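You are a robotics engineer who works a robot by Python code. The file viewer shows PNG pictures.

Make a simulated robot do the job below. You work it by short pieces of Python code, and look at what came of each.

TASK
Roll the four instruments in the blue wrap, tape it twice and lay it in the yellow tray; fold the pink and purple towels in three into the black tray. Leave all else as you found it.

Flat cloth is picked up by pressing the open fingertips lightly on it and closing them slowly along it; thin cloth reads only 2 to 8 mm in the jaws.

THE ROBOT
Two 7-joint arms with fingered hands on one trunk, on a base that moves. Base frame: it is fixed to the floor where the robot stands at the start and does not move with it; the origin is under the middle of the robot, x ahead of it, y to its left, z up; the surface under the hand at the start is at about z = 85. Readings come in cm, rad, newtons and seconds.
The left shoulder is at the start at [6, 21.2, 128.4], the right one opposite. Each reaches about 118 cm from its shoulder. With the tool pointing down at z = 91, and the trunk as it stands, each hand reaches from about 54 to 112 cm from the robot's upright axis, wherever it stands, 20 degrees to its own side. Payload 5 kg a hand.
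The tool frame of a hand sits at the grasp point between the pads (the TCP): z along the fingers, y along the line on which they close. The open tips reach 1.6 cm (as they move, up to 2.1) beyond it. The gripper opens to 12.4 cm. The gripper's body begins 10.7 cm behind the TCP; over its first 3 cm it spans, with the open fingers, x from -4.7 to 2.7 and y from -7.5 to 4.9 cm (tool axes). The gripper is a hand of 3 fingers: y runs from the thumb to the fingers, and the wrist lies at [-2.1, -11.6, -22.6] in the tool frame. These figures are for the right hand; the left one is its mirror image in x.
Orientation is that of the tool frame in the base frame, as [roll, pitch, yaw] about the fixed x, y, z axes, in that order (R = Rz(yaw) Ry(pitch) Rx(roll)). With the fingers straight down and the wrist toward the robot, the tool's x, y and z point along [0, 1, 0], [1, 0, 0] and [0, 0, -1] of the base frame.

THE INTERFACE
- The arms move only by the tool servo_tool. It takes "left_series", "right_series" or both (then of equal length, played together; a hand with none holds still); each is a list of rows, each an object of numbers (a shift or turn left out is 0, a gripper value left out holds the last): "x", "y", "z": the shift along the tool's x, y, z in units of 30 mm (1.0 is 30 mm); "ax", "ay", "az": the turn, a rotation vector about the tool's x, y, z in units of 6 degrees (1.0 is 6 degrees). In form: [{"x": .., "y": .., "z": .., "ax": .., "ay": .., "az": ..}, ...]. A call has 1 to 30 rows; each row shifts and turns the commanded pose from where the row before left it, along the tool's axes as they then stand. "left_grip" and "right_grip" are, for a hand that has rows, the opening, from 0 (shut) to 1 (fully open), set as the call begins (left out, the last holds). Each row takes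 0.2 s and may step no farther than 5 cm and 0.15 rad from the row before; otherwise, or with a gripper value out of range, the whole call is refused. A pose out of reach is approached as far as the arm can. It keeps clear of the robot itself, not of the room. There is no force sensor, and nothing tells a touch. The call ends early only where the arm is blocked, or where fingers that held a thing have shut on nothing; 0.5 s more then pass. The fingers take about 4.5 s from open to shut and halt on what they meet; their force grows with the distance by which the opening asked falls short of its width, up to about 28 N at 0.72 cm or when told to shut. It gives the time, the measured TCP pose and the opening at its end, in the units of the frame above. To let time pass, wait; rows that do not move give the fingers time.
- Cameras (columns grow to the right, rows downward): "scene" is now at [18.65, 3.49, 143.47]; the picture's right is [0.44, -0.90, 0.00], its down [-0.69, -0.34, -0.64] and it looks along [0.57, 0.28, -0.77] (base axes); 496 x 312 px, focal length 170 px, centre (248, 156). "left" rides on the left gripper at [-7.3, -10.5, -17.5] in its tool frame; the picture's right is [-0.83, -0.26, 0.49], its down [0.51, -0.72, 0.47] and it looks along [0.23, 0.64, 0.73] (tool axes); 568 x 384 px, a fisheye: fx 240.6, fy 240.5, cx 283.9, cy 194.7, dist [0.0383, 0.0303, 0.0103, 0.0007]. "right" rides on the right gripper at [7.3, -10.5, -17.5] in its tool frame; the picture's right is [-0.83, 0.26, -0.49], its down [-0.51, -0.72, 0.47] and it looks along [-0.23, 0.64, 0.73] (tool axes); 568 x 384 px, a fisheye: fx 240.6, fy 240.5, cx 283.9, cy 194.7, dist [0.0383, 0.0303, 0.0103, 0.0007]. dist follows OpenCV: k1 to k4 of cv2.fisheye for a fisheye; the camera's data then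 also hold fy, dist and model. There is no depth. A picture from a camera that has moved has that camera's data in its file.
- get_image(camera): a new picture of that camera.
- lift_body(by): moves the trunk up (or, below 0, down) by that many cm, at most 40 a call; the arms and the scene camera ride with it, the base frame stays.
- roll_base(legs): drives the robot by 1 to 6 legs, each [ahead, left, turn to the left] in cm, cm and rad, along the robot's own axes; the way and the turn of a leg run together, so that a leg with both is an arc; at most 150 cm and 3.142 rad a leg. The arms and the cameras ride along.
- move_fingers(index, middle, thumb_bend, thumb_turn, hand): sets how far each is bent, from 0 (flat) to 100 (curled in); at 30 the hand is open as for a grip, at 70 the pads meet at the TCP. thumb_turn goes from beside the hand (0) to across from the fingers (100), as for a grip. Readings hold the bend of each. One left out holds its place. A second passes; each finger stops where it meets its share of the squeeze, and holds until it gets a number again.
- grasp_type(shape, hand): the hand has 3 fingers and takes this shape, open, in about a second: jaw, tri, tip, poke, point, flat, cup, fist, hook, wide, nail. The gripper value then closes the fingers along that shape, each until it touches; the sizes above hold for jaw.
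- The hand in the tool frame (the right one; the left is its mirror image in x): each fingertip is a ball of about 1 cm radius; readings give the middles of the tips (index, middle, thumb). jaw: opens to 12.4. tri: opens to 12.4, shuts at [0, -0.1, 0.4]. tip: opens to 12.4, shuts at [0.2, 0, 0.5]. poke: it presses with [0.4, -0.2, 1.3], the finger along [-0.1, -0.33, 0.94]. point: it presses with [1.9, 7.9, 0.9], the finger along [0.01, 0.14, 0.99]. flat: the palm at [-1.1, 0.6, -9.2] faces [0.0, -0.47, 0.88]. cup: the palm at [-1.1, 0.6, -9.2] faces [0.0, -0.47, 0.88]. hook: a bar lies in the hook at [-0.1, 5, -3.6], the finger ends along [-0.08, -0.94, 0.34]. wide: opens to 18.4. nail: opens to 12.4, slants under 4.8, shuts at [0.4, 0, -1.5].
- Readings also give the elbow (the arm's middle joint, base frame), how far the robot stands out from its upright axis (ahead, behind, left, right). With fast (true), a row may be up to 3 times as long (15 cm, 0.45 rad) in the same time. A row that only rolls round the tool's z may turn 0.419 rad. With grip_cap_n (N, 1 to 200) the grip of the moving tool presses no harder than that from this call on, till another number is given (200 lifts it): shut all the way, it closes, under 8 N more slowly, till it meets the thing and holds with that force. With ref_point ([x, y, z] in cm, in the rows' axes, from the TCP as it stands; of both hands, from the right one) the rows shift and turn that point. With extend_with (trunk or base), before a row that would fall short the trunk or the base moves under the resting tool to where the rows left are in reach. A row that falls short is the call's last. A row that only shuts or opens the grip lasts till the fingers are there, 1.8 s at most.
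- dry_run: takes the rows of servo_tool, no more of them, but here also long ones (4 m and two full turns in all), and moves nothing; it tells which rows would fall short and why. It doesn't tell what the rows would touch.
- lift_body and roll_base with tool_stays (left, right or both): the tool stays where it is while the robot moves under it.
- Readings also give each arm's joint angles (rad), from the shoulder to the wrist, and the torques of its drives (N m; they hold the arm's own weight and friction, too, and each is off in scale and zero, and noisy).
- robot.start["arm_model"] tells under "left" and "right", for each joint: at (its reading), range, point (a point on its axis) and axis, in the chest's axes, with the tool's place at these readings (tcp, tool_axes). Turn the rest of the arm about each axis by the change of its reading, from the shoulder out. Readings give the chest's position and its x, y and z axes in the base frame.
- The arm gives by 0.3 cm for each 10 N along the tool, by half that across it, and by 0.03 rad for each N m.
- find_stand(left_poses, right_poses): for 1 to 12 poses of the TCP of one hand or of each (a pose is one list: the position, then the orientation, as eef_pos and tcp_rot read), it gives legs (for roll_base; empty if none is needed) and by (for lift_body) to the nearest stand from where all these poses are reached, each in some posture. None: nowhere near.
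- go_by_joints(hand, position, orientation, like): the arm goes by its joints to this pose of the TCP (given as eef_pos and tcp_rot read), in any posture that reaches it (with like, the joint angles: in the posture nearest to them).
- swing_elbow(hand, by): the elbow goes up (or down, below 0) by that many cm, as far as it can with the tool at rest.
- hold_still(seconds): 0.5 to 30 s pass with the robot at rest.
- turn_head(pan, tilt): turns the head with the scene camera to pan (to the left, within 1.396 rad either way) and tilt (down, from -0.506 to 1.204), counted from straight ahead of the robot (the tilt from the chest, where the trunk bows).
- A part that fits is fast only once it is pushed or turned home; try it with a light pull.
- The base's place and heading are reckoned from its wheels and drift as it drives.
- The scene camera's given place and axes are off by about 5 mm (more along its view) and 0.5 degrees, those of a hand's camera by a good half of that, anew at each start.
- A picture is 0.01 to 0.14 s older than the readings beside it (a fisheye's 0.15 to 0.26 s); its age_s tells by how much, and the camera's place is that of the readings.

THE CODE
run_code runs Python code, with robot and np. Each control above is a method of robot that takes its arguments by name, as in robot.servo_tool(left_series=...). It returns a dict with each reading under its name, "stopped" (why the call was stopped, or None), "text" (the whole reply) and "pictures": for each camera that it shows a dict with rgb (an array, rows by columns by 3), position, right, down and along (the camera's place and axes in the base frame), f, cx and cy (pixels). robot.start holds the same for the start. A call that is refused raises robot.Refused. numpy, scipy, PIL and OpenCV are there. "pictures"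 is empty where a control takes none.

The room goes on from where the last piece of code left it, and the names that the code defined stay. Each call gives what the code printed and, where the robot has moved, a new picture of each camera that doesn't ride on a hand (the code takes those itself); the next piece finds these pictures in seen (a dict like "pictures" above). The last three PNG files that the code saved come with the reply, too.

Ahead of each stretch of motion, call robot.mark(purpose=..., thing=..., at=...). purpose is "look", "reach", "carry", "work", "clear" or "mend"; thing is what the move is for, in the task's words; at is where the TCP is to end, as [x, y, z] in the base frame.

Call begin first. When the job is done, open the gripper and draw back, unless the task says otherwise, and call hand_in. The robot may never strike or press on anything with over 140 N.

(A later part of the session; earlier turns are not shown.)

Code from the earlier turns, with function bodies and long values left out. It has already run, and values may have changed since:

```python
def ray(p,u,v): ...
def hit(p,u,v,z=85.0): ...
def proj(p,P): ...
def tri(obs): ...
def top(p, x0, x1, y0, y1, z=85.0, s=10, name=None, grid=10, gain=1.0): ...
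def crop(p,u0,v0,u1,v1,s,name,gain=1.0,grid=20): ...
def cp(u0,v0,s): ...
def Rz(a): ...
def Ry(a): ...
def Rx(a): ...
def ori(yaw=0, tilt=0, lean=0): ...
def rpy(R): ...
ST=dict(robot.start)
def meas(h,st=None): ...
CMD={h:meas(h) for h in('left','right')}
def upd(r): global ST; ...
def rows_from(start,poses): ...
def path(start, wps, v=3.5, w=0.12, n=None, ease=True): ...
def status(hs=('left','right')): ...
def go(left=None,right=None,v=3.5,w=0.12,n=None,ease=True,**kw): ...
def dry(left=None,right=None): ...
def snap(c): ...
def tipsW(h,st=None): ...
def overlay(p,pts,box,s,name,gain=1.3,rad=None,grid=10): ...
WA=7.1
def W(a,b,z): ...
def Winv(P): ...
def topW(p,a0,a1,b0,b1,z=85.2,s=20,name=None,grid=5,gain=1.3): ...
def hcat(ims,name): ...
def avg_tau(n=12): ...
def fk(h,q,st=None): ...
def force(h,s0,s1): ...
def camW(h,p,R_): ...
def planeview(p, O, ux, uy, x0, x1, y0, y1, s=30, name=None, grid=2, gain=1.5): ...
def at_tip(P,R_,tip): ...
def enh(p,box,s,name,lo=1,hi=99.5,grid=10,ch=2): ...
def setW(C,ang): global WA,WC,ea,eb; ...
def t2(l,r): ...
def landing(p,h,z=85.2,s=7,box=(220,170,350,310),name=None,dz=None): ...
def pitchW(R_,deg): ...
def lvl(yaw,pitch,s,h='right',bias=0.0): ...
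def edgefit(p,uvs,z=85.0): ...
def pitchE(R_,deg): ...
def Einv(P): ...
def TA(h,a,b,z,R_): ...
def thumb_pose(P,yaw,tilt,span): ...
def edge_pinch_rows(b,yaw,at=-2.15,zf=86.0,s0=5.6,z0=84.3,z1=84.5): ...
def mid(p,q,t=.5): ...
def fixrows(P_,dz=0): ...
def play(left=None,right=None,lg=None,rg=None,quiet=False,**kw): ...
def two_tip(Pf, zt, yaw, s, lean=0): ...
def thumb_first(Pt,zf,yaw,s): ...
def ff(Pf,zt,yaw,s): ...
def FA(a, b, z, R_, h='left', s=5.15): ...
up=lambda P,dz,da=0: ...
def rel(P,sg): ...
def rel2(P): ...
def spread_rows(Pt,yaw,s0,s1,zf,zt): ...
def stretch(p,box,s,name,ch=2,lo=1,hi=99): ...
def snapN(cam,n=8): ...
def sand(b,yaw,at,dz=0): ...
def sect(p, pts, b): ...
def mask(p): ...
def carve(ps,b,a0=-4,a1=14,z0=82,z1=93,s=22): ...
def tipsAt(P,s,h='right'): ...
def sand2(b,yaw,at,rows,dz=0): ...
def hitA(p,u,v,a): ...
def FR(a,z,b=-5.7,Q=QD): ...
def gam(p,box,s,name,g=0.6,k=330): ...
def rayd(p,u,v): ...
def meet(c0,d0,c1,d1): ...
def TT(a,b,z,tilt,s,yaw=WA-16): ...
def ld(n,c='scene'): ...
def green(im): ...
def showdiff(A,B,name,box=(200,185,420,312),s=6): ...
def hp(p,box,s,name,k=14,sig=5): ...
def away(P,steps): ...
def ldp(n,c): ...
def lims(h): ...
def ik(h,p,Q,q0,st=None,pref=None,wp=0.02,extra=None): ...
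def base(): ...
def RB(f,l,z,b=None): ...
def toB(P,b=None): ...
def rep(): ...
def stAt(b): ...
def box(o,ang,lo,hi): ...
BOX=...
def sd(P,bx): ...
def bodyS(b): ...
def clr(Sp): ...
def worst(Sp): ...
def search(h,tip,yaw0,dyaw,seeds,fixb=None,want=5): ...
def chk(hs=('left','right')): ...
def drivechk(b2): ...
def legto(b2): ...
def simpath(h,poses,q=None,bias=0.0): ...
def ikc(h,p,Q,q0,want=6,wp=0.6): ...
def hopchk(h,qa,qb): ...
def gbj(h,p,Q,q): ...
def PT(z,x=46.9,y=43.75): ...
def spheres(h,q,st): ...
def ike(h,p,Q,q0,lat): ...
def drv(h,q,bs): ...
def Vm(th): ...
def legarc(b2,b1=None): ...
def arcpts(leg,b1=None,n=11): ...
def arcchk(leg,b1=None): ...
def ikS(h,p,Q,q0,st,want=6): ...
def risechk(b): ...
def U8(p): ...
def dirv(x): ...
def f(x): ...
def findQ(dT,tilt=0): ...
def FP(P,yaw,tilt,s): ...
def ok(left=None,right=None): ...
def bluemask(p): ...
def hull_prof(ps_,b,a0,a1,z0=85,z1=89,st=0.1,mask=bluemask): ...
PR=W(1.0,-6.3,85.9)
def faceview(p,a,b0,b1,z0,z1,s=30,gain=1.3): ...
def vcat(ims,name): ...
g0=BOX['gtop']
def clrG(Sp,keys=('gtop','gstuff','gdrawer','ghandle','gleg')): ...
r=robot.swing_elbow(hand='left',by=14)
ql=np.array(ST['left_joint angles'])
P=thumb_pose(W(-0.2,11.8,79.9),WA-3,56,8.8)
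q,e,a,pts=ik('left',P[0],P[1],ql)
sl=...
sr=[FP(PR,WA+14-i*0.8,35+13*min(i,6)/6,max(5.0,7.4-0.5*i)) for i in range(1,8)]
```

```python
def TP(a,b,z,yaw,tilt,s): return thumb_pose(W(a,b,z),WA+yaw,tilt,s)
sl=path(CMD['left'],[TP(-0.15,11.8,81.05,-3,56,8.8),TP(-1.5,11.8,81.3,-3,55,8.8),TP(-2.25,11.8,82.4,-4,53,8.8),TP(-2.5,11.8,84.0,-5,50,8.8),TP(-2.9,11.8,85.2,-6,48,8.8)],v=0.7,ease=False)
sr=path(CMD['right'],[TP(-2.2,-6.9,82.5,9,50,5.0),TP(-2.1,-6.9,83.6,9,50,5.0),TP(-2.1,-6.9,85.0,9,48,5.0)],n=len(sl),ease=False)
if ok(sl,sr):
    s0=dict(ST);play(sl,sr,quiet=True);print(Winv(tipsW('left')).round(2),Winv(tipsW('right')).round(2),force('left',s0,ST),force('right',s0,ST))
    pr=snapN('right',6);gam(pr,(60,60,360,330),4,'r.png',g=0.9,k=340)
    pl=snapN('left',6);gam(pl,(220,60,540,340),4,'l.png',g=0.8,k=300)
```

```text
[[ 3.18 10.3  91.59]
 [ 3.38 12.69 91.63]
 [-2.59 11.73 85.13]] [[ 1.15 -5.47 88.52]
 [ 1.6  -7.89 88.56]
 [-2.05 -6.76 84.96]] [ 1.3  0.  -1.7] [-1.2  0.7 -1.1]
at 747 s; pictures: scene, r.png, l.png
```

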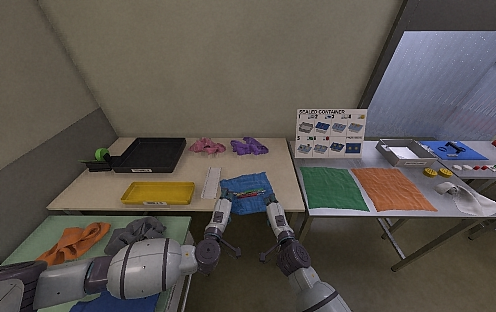

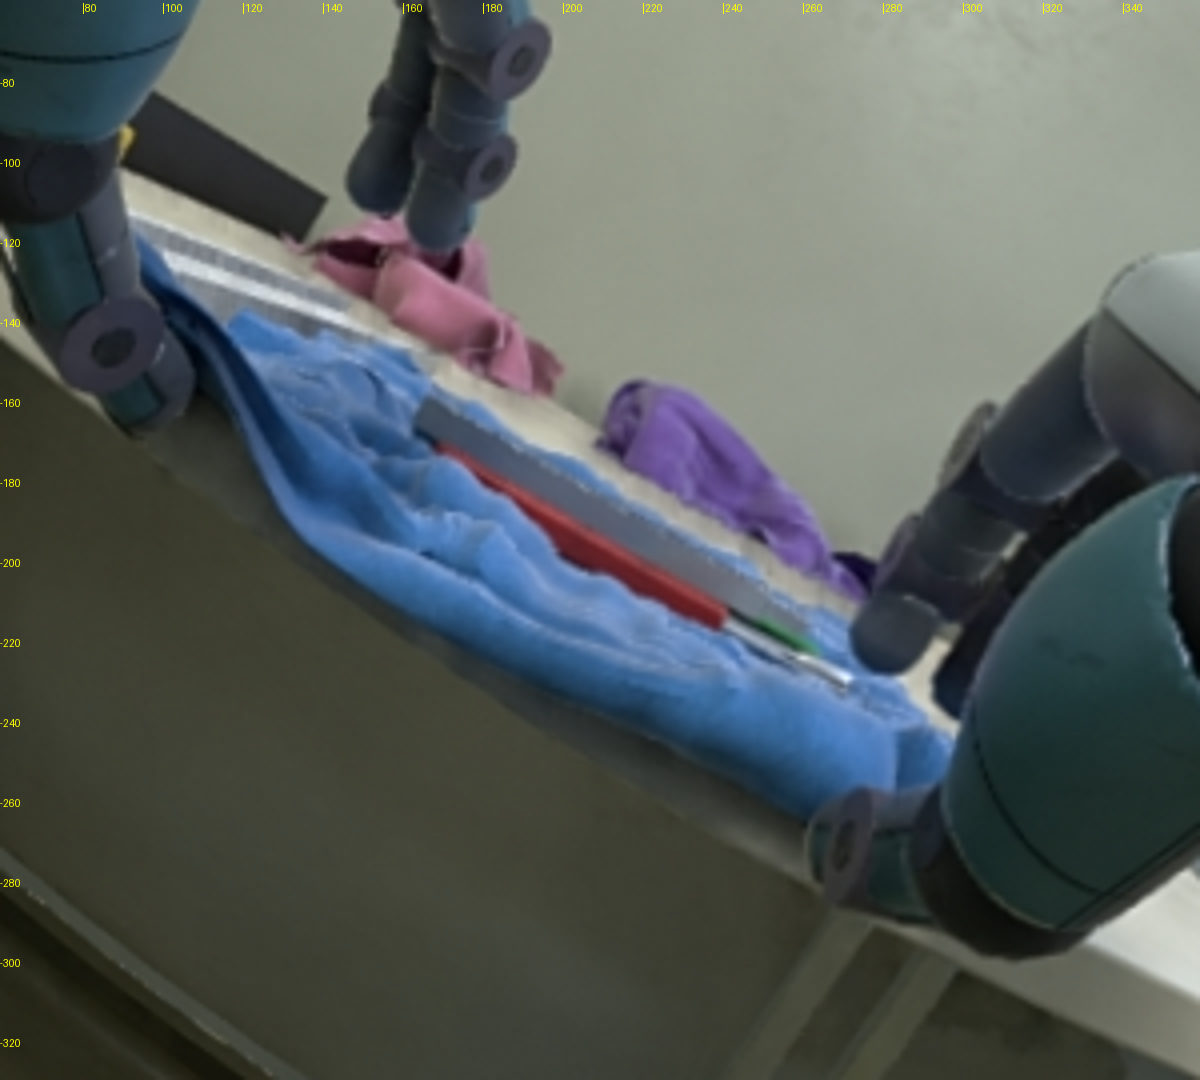

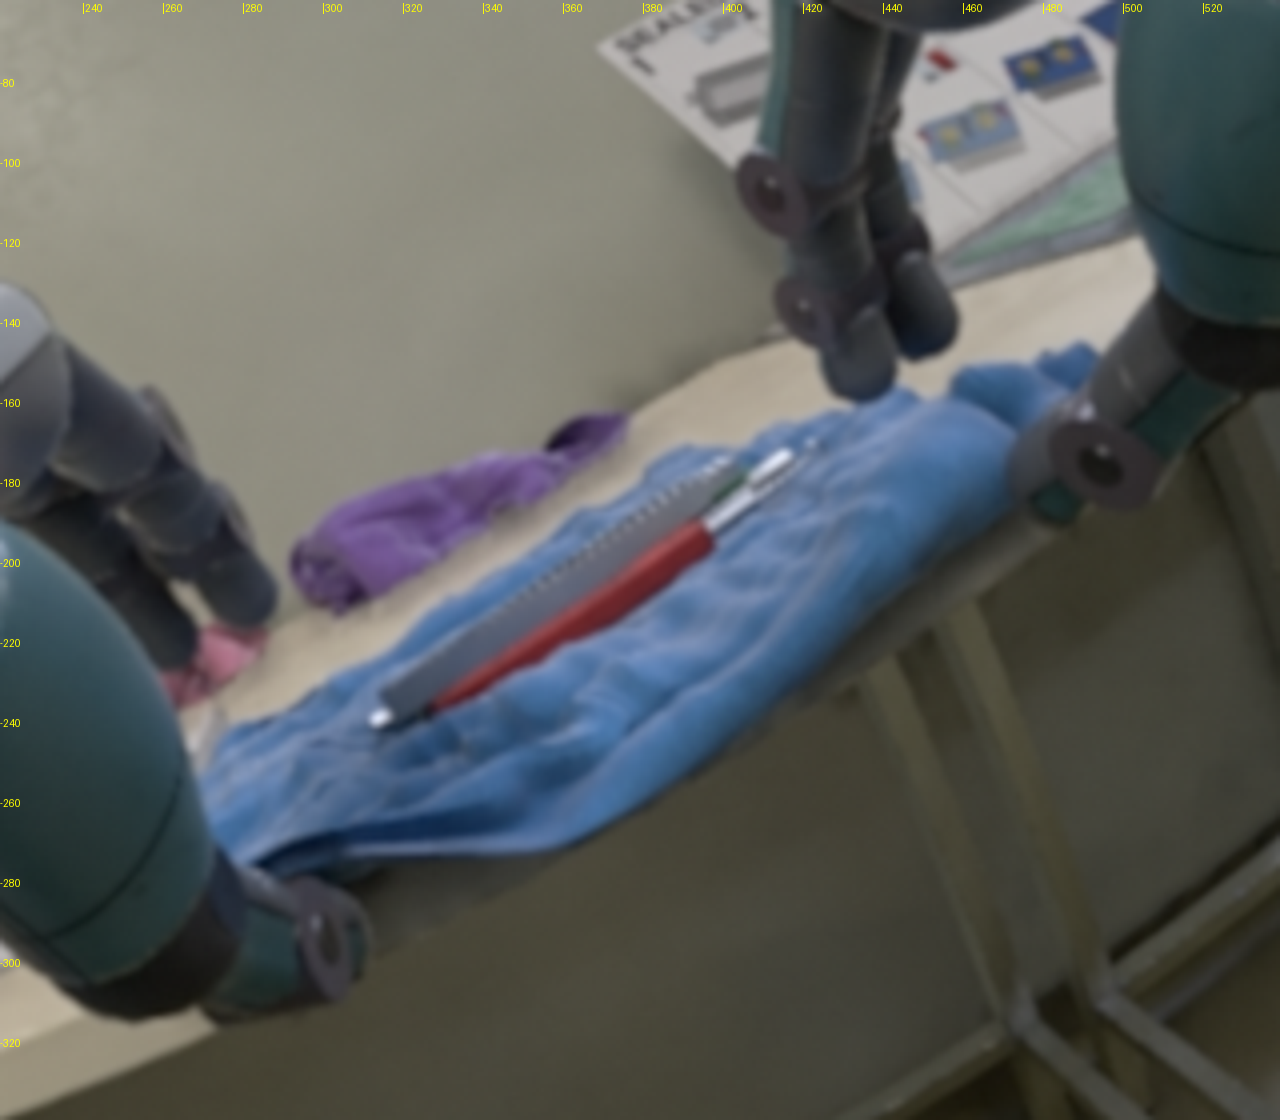

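```python
pl=snapN('left',12);pr=snapN('right',12)
gam(pl,(420,130,520,210),12,'l.png',g=0.7,k=330);gam(pr,(235,215,325,295),12,'r.png',g=0.8,k=360);gam(pr,(60,100,160,200),10,'a.png',g=0.7,k=380)
print([proj(pl,t).round(0) for t in tipsW('right')],[proj(pr,t).round(0) for t in tipsW('right')])
```

```text
[array([433., 149.]), array([449., 137.]), array([480., 174.])] [array([283., 221.]), array([303., 232.]), array([276., 269.])]
at 747 s; pictures: l.png, r.png, a.png
```

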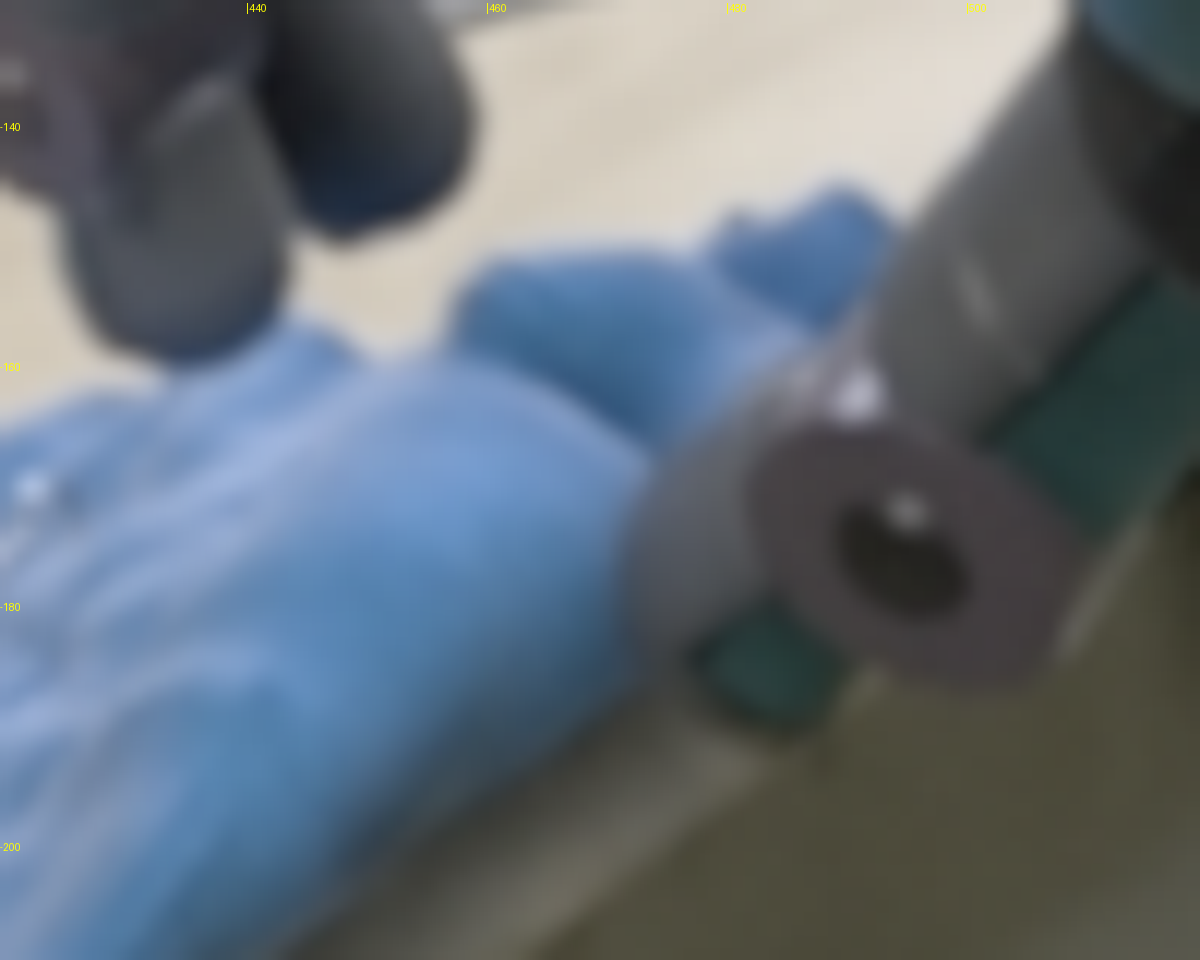

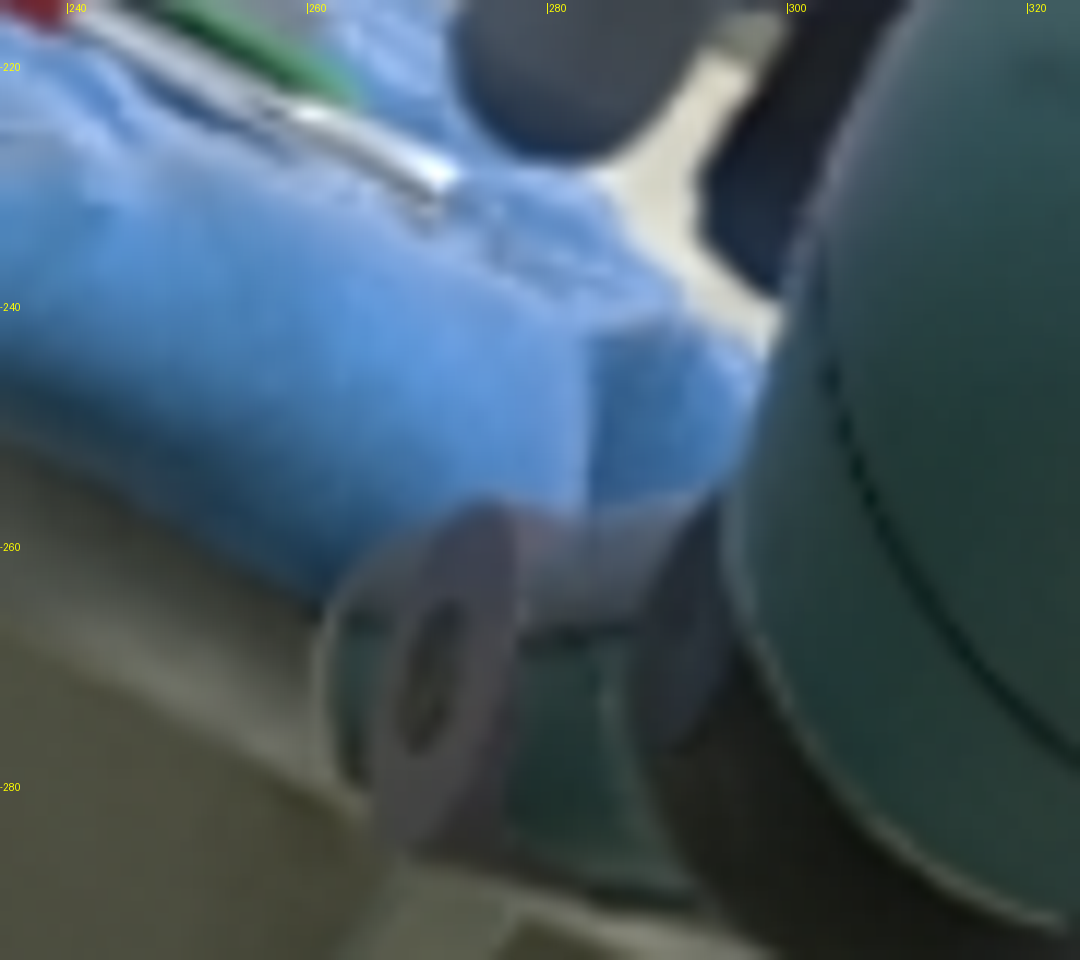

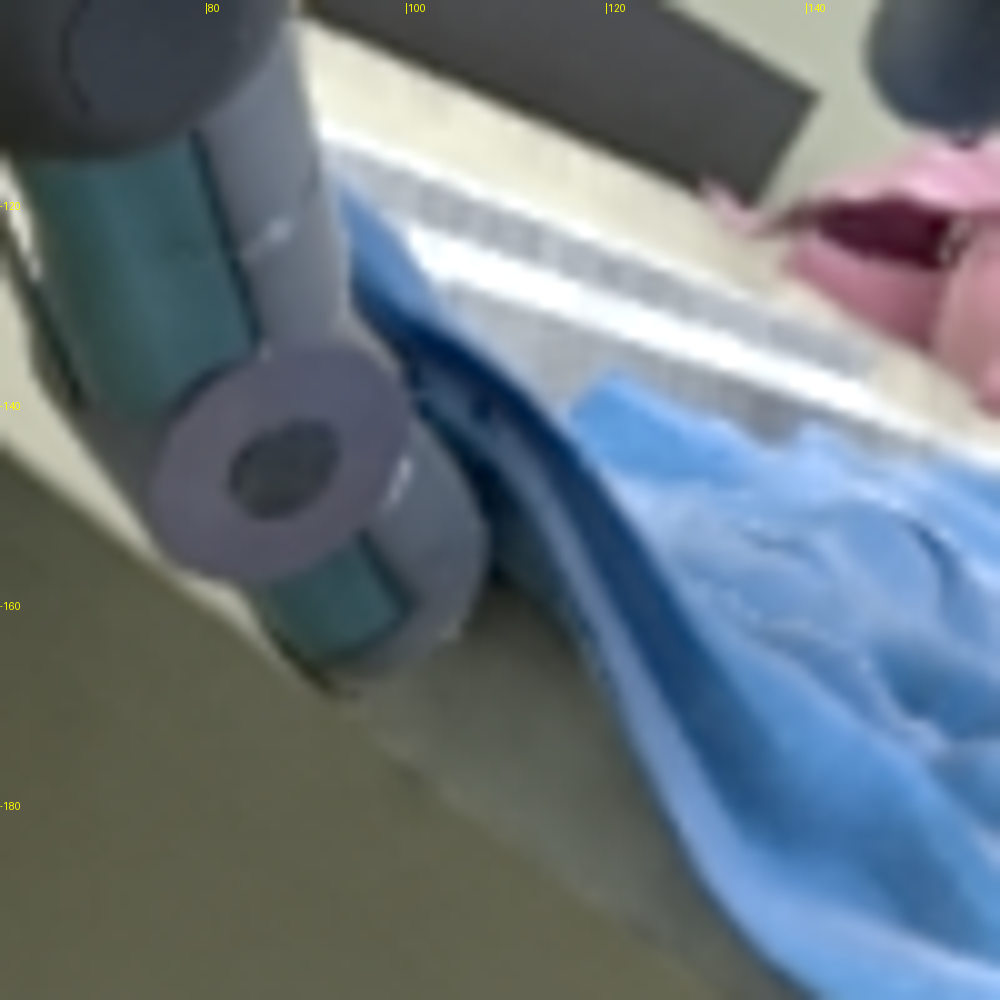

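```python
sl=[TP(-2.75+0.5*min(i,6)/6,11.8,85.25+0.5*min(i,6)/6,-6,48,max(1.9,8.8-0.55*i)) for i in range(1,16)]
sr=path(CMD['right'],[TP(-3.6,-7.0,84.6,9,40,5.5),FP(W(3.2,-6.2,87.6),WA+9,28,8.8)],n=9)
sr+=[FP(W(3.2,-6.2,z),WA+9,28,8.8) for z in(86.9,86.2,85.88,85.86)]
if ok(sl,sr):
    play(left=sl,lg=0,grip_cap_n=14,quiet=True);print(ST['left_gripper_width'],Winv(tipsW('left')).round(2))
    robot.mark(purpose='mend',thing='near right corner of the blue wrap',at=[float(x) for x in W(-1.5,-6.3,85.8)])
    s0=dict(ST);play(right=sr,rg=0.545,quiet=True);print(force('right',s0,ST),Winv(tipsW('right')).round(2))
    sr=path(CMD['right'],[FP(W(0.7,-6.4,85.86),WA+9,33,8.8)],n=5)
    play(right=sr,quiet=True);print(Winv(tipsW('right')).round(2))
    pr=snapN('right',6);gam(pr,(60,60,360,330),4,'r.png',g=0.9,k=340)
    pl=snapN('left',6);gam(pl,(260,100,540,320),4,'l.png',g=0.8,k=300)
    vcat([faceview(pl,-1.8,-12,19,79,88,36),faceview(pr,-1.8,-12,19,79,88,36)],'a.png')
```

```text
0.0 [[-0.75 10.73 86.78]
 [-1.02 13.26 86.49]
 [-1.8  11.74 85.69]]
[-11.4  -1.8   7.1] [[ 3.02 -5.33 85.94]
 [ 3.46 -7.69 85.92]
 [-4.49 -7.38 81.85]]
[[ 0.52 -5.53 85.9 ]
 [ 0.99 -7.85 86.01]
 [-6.58 -7.55 81.13]]
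at 758 s; pictures: scene, r.png, l.png, a.png
```

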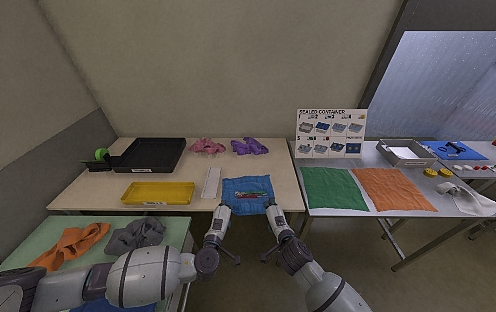

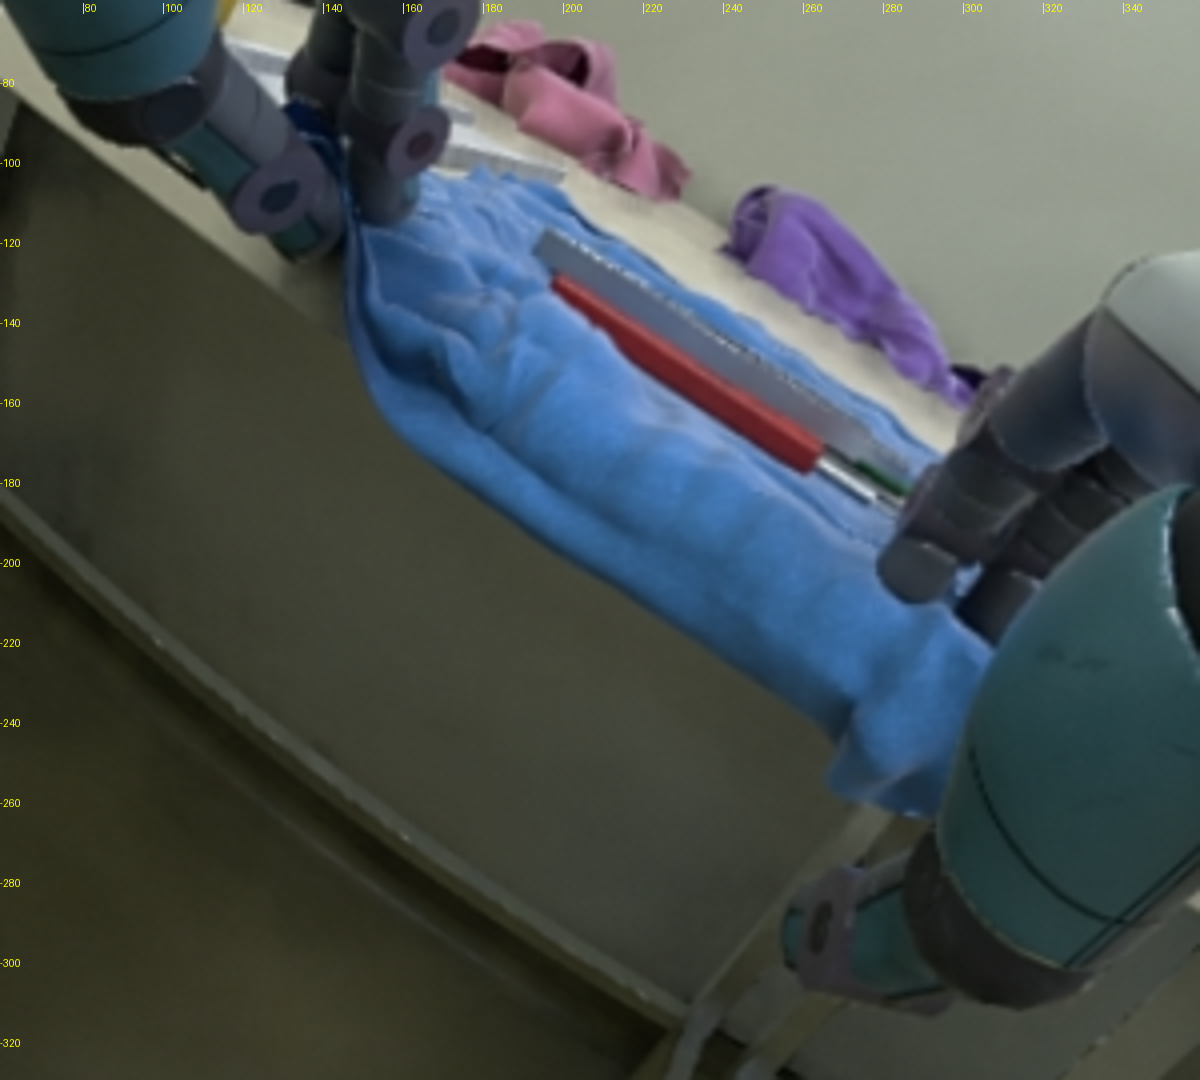

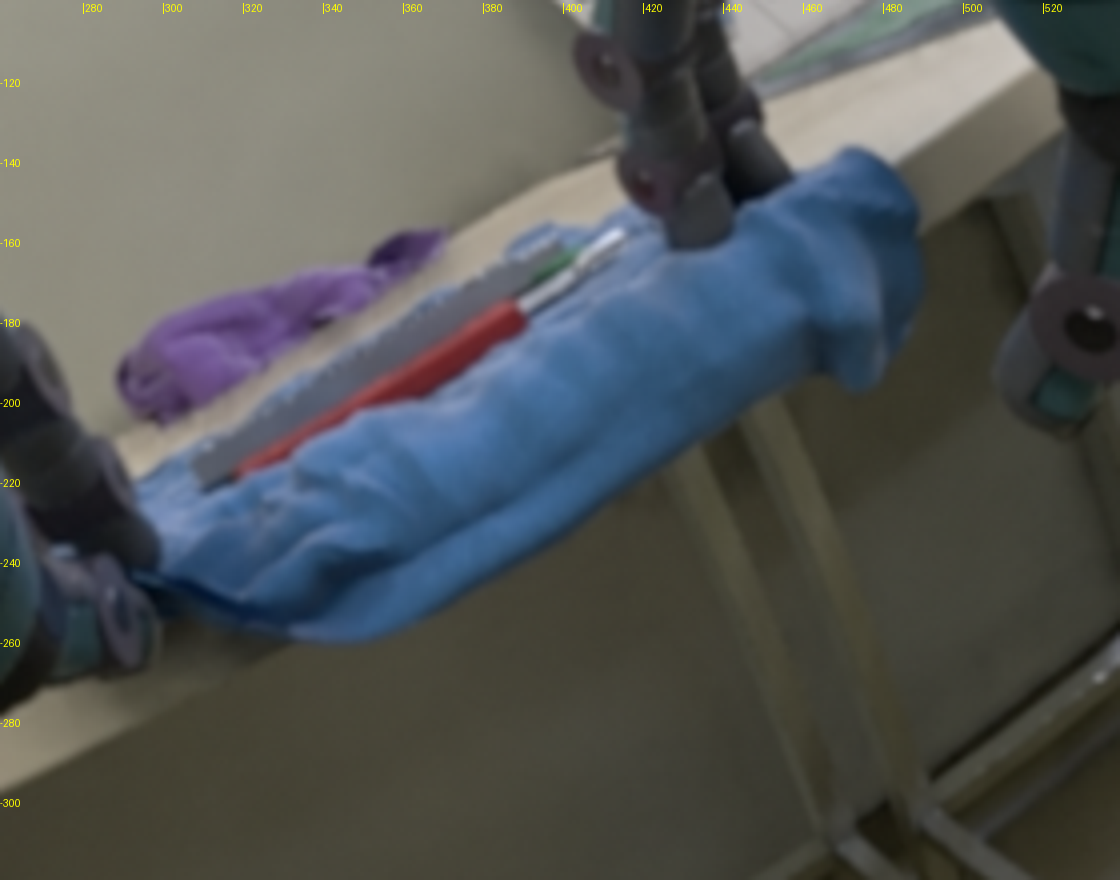

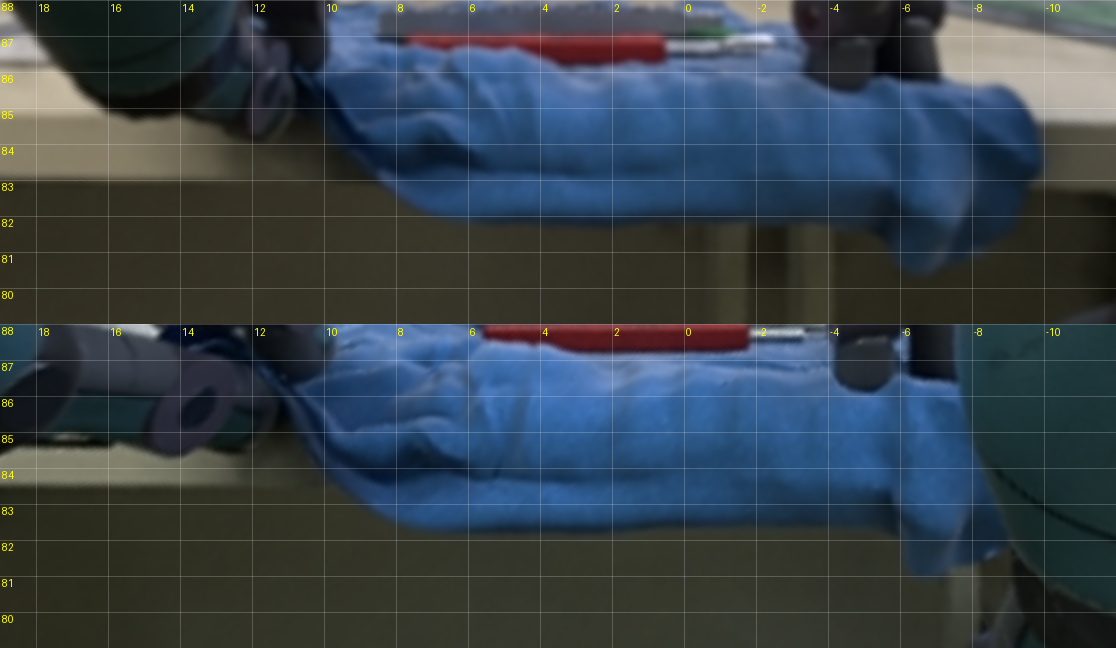

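```python
sr=path(CMD['right'],[TP(-5.6,-7.4,80.6,9,44,8.8),TP(-3.6,-7.1,79.3,8,56,8.8),TP(-0.5,-6.9,79.45,8,57,8.8)],v=1.6,w=0.09)
print([tipsAt(p,8.8)[0,2] for p in sr])
sr+=path(sr[-1],[TP(-0.45,-6.9,81.05,8,56,8.8),TP(-1.5,-6.9,81.3,8,55,8.8),TP(-2.25,-6.9,82.4,8,53,8.8),TP(-2.45,-6.9,84.0,8,50,8.8),TP(-2.7,-6.9,85.2,8,48,8.8)],v=0.7,ease=False)
if ok(right=sr):
    s0=dict(ST);play(right=sr,quiet=True);print(Winv(tipsW('right')).round(2),force('right',s0,ST))
    pr=snapN('right',8);gam(pr,(180,140,360,330),5,'r.png',g=0.9,k=340)
    pl=snapN('left',8);gam(pl,(380,90,540,230),7,'l.png',g=0.7,k=320)
```

```text
[np.float64(85.97), np.float64(86.25), np.float64(86.51), np.float64(86.62), np.float64(86.47), np.float64(86.45), np.float64(86.5), np.float64(86.6), np.float64(86.7)]
[[ 3.15 -5.27 91.6 ]
 [ 3.46 -7.56 91.54]
 [-2.54 -6.89 85.1 ]] [ 2.3  2.2 -5. ]
at 763 s; pictures: scene, r.png, l.png
```

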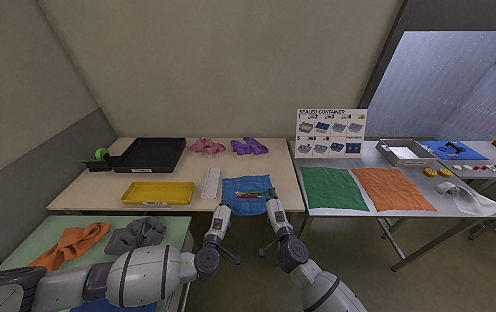

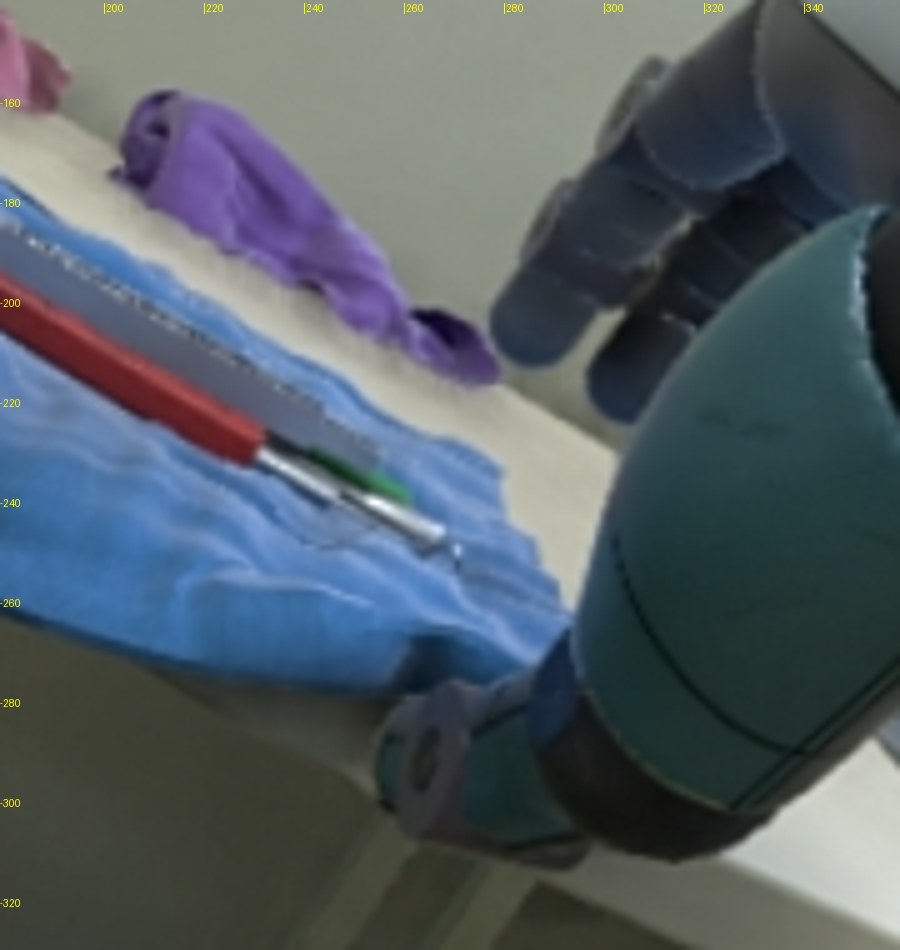

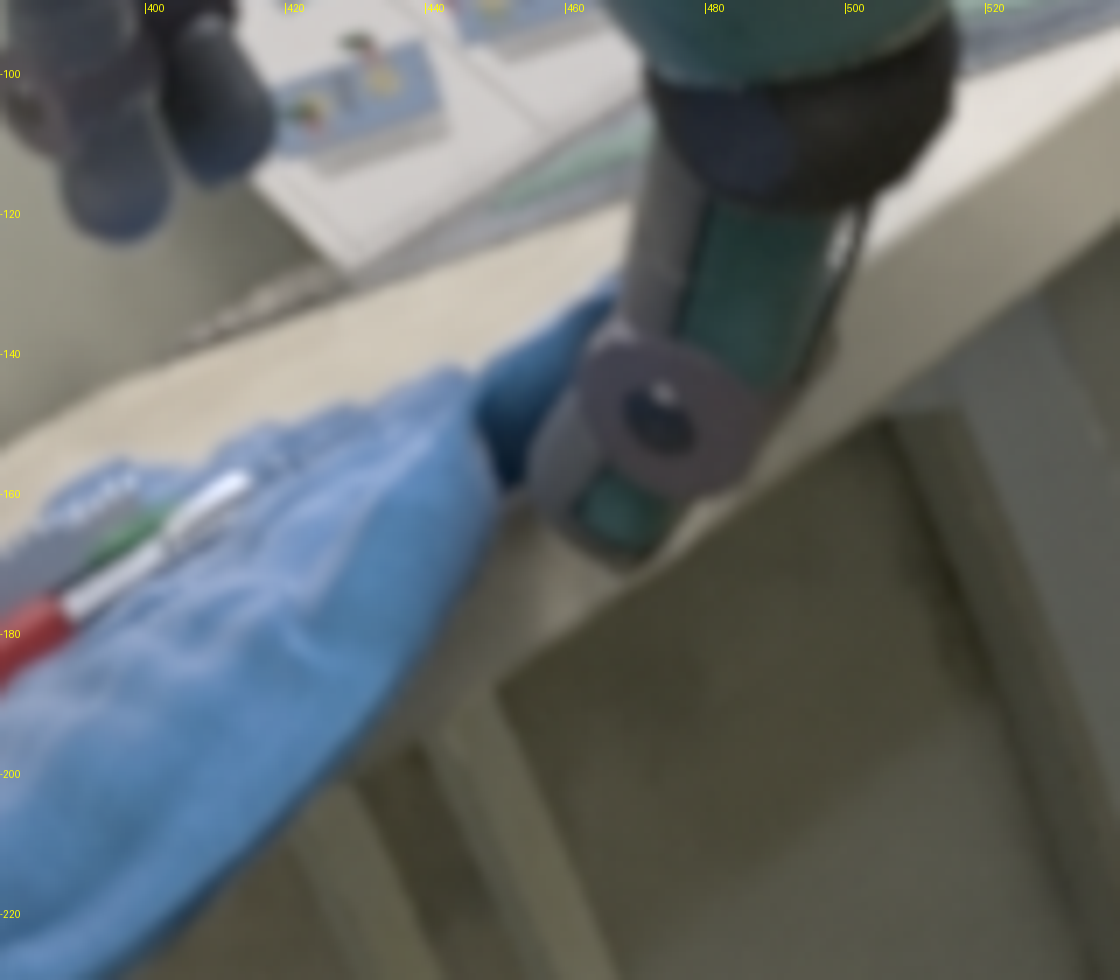

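```python
sr=[TP(-2.6+0.7*min(i,5)/5,-6.9-0.2*min(i,5)/5,85.25+0.65*min(i,5)/5,8,48,max(1.9,8.8-0.55*i)) for i in range(1,16)]
play(right=sr,rg=0,grip_cap_n=14,quiet=True);print(ST['right_gripper_width'],Winv(tipsW('right')).round(2))
robot.mark(purpose='work',thing='near edge of the blue wrap, folded over the instruments',at=[float(x) for x in W(13,-7,87)])
def PP(a,b,z,yaw,tilt,lean=0): return (W(a,b,z)-ori(WA+yaw,tilt,lean)@np.array([0,0,0.4]),ori(WA+yaw,tilt,lean))
print(Winv(CMD['left'][0]),Winv(CMD['right'][0]))
sl=path(CMD['left'],[PP(-1.3,12.3,88.6,-9,34)],n=6);sr=path(CMD['right'],[PP(-1.3,-7.6,88.8,10,34)],n=6)
if ok(sl,sr):
    play(sl,sr,quiet=True);print(ST['left_gripper_width'],ST['right_gripper_width'])
    pr=snapN('right',6);gam(pr,(60,60,360,330),4,'r.png',g=0.9,k=340)
    pl=snapN('left',6);gam(pl,(240,80,540,320),4,'l.png',g=0.8,k=300)
    ps=snapN('scene',10);topW(U8(ps),-6,28,-14,22,z=85.6,s=24,gain=1.4,grid=2,name='a.png')
```

```text
0.0 [[-0.7  -6.02 87.04]
 [-0.76 -8.56 86.71]
 [-1.63 -7.07 85.95]]
[-1.84321079 11.75724473 86.72734054] [-1.49495073 -7.04307404 86.87734054]
0.0 0.0
at 771 s; pictures: scene, r.png, l.png, a.png
```

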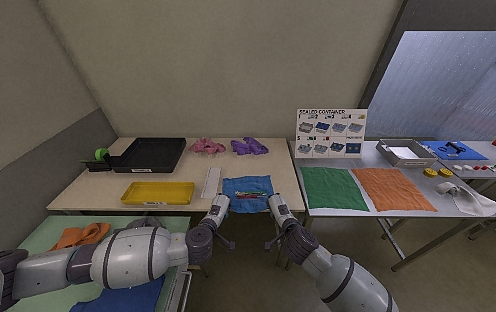

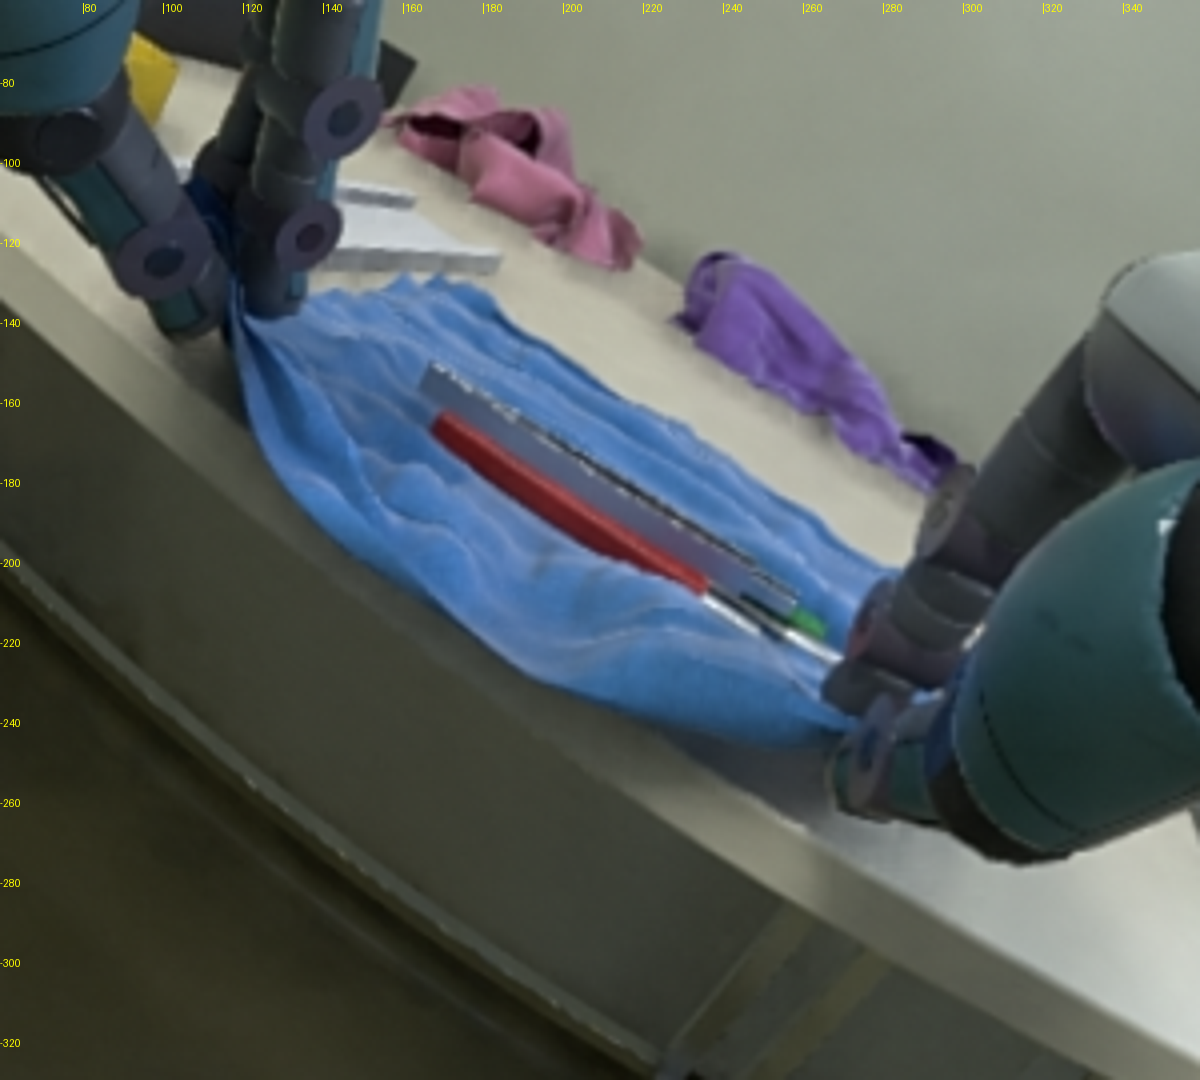

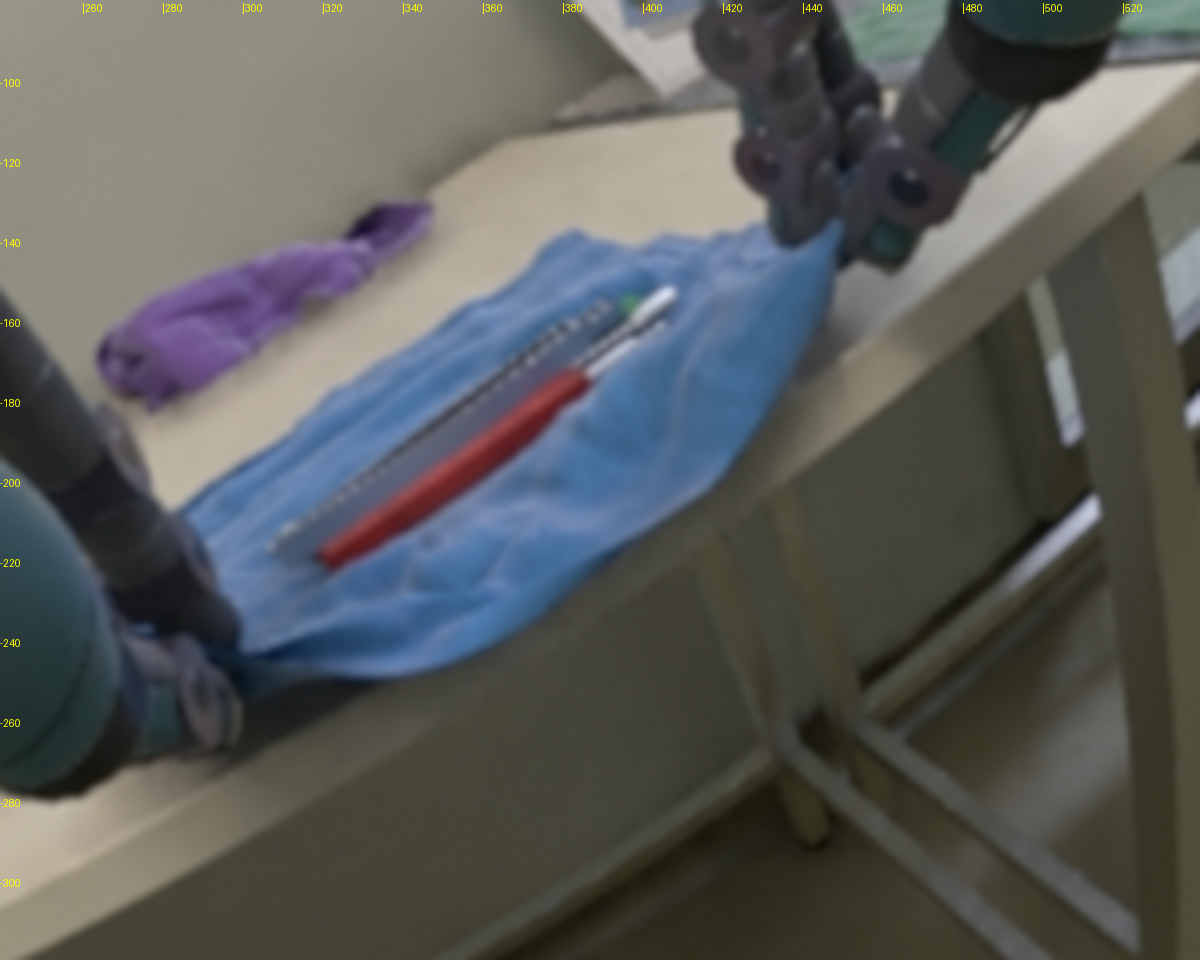

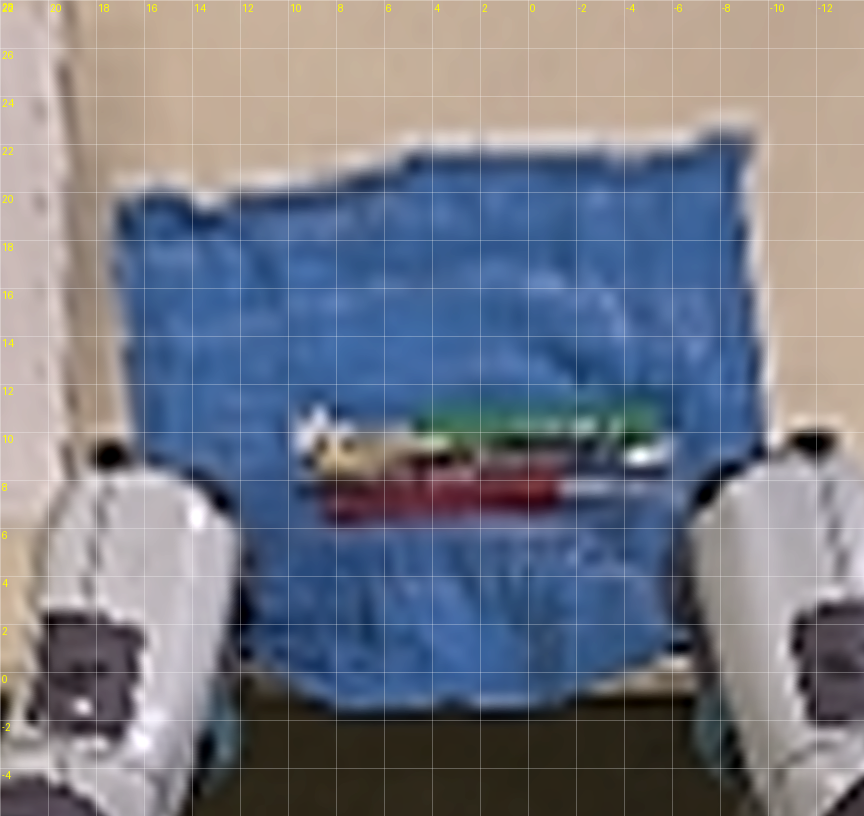

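```python
L=[PP(0.6,12.8,90.8,-10,24),PP(4.2,13.2,92.3,-10,10),PP(7.3,13.4,92.2,-10,-3)]
Rr=[PP(1.0,-7.9,91.0,11,24),PP(5.2,-7.8,92.6,12,10),PP(8.5,-7.6,92.5,13,-3)]
sl=path(CMD['left'],L,n=11);sr=path(CMD['right'],Rr,n=11)
if ok(sl,sr):
    play(sl,sr,quiet=True);print(ST['left_gripper_width'],ST['right_gripper_width'])
    pr=snapN('right',6);gam(pr,(60,40,360,330),4,'r.png',g=0.9,k=340)
    pl=snapN('left',6);gam(pl,(240,60,540,320),4,'l.png',g=0.8,k=300)
```

```text
0.0 0.0
at 775 s; pictures: scene, r.png, l.png
```

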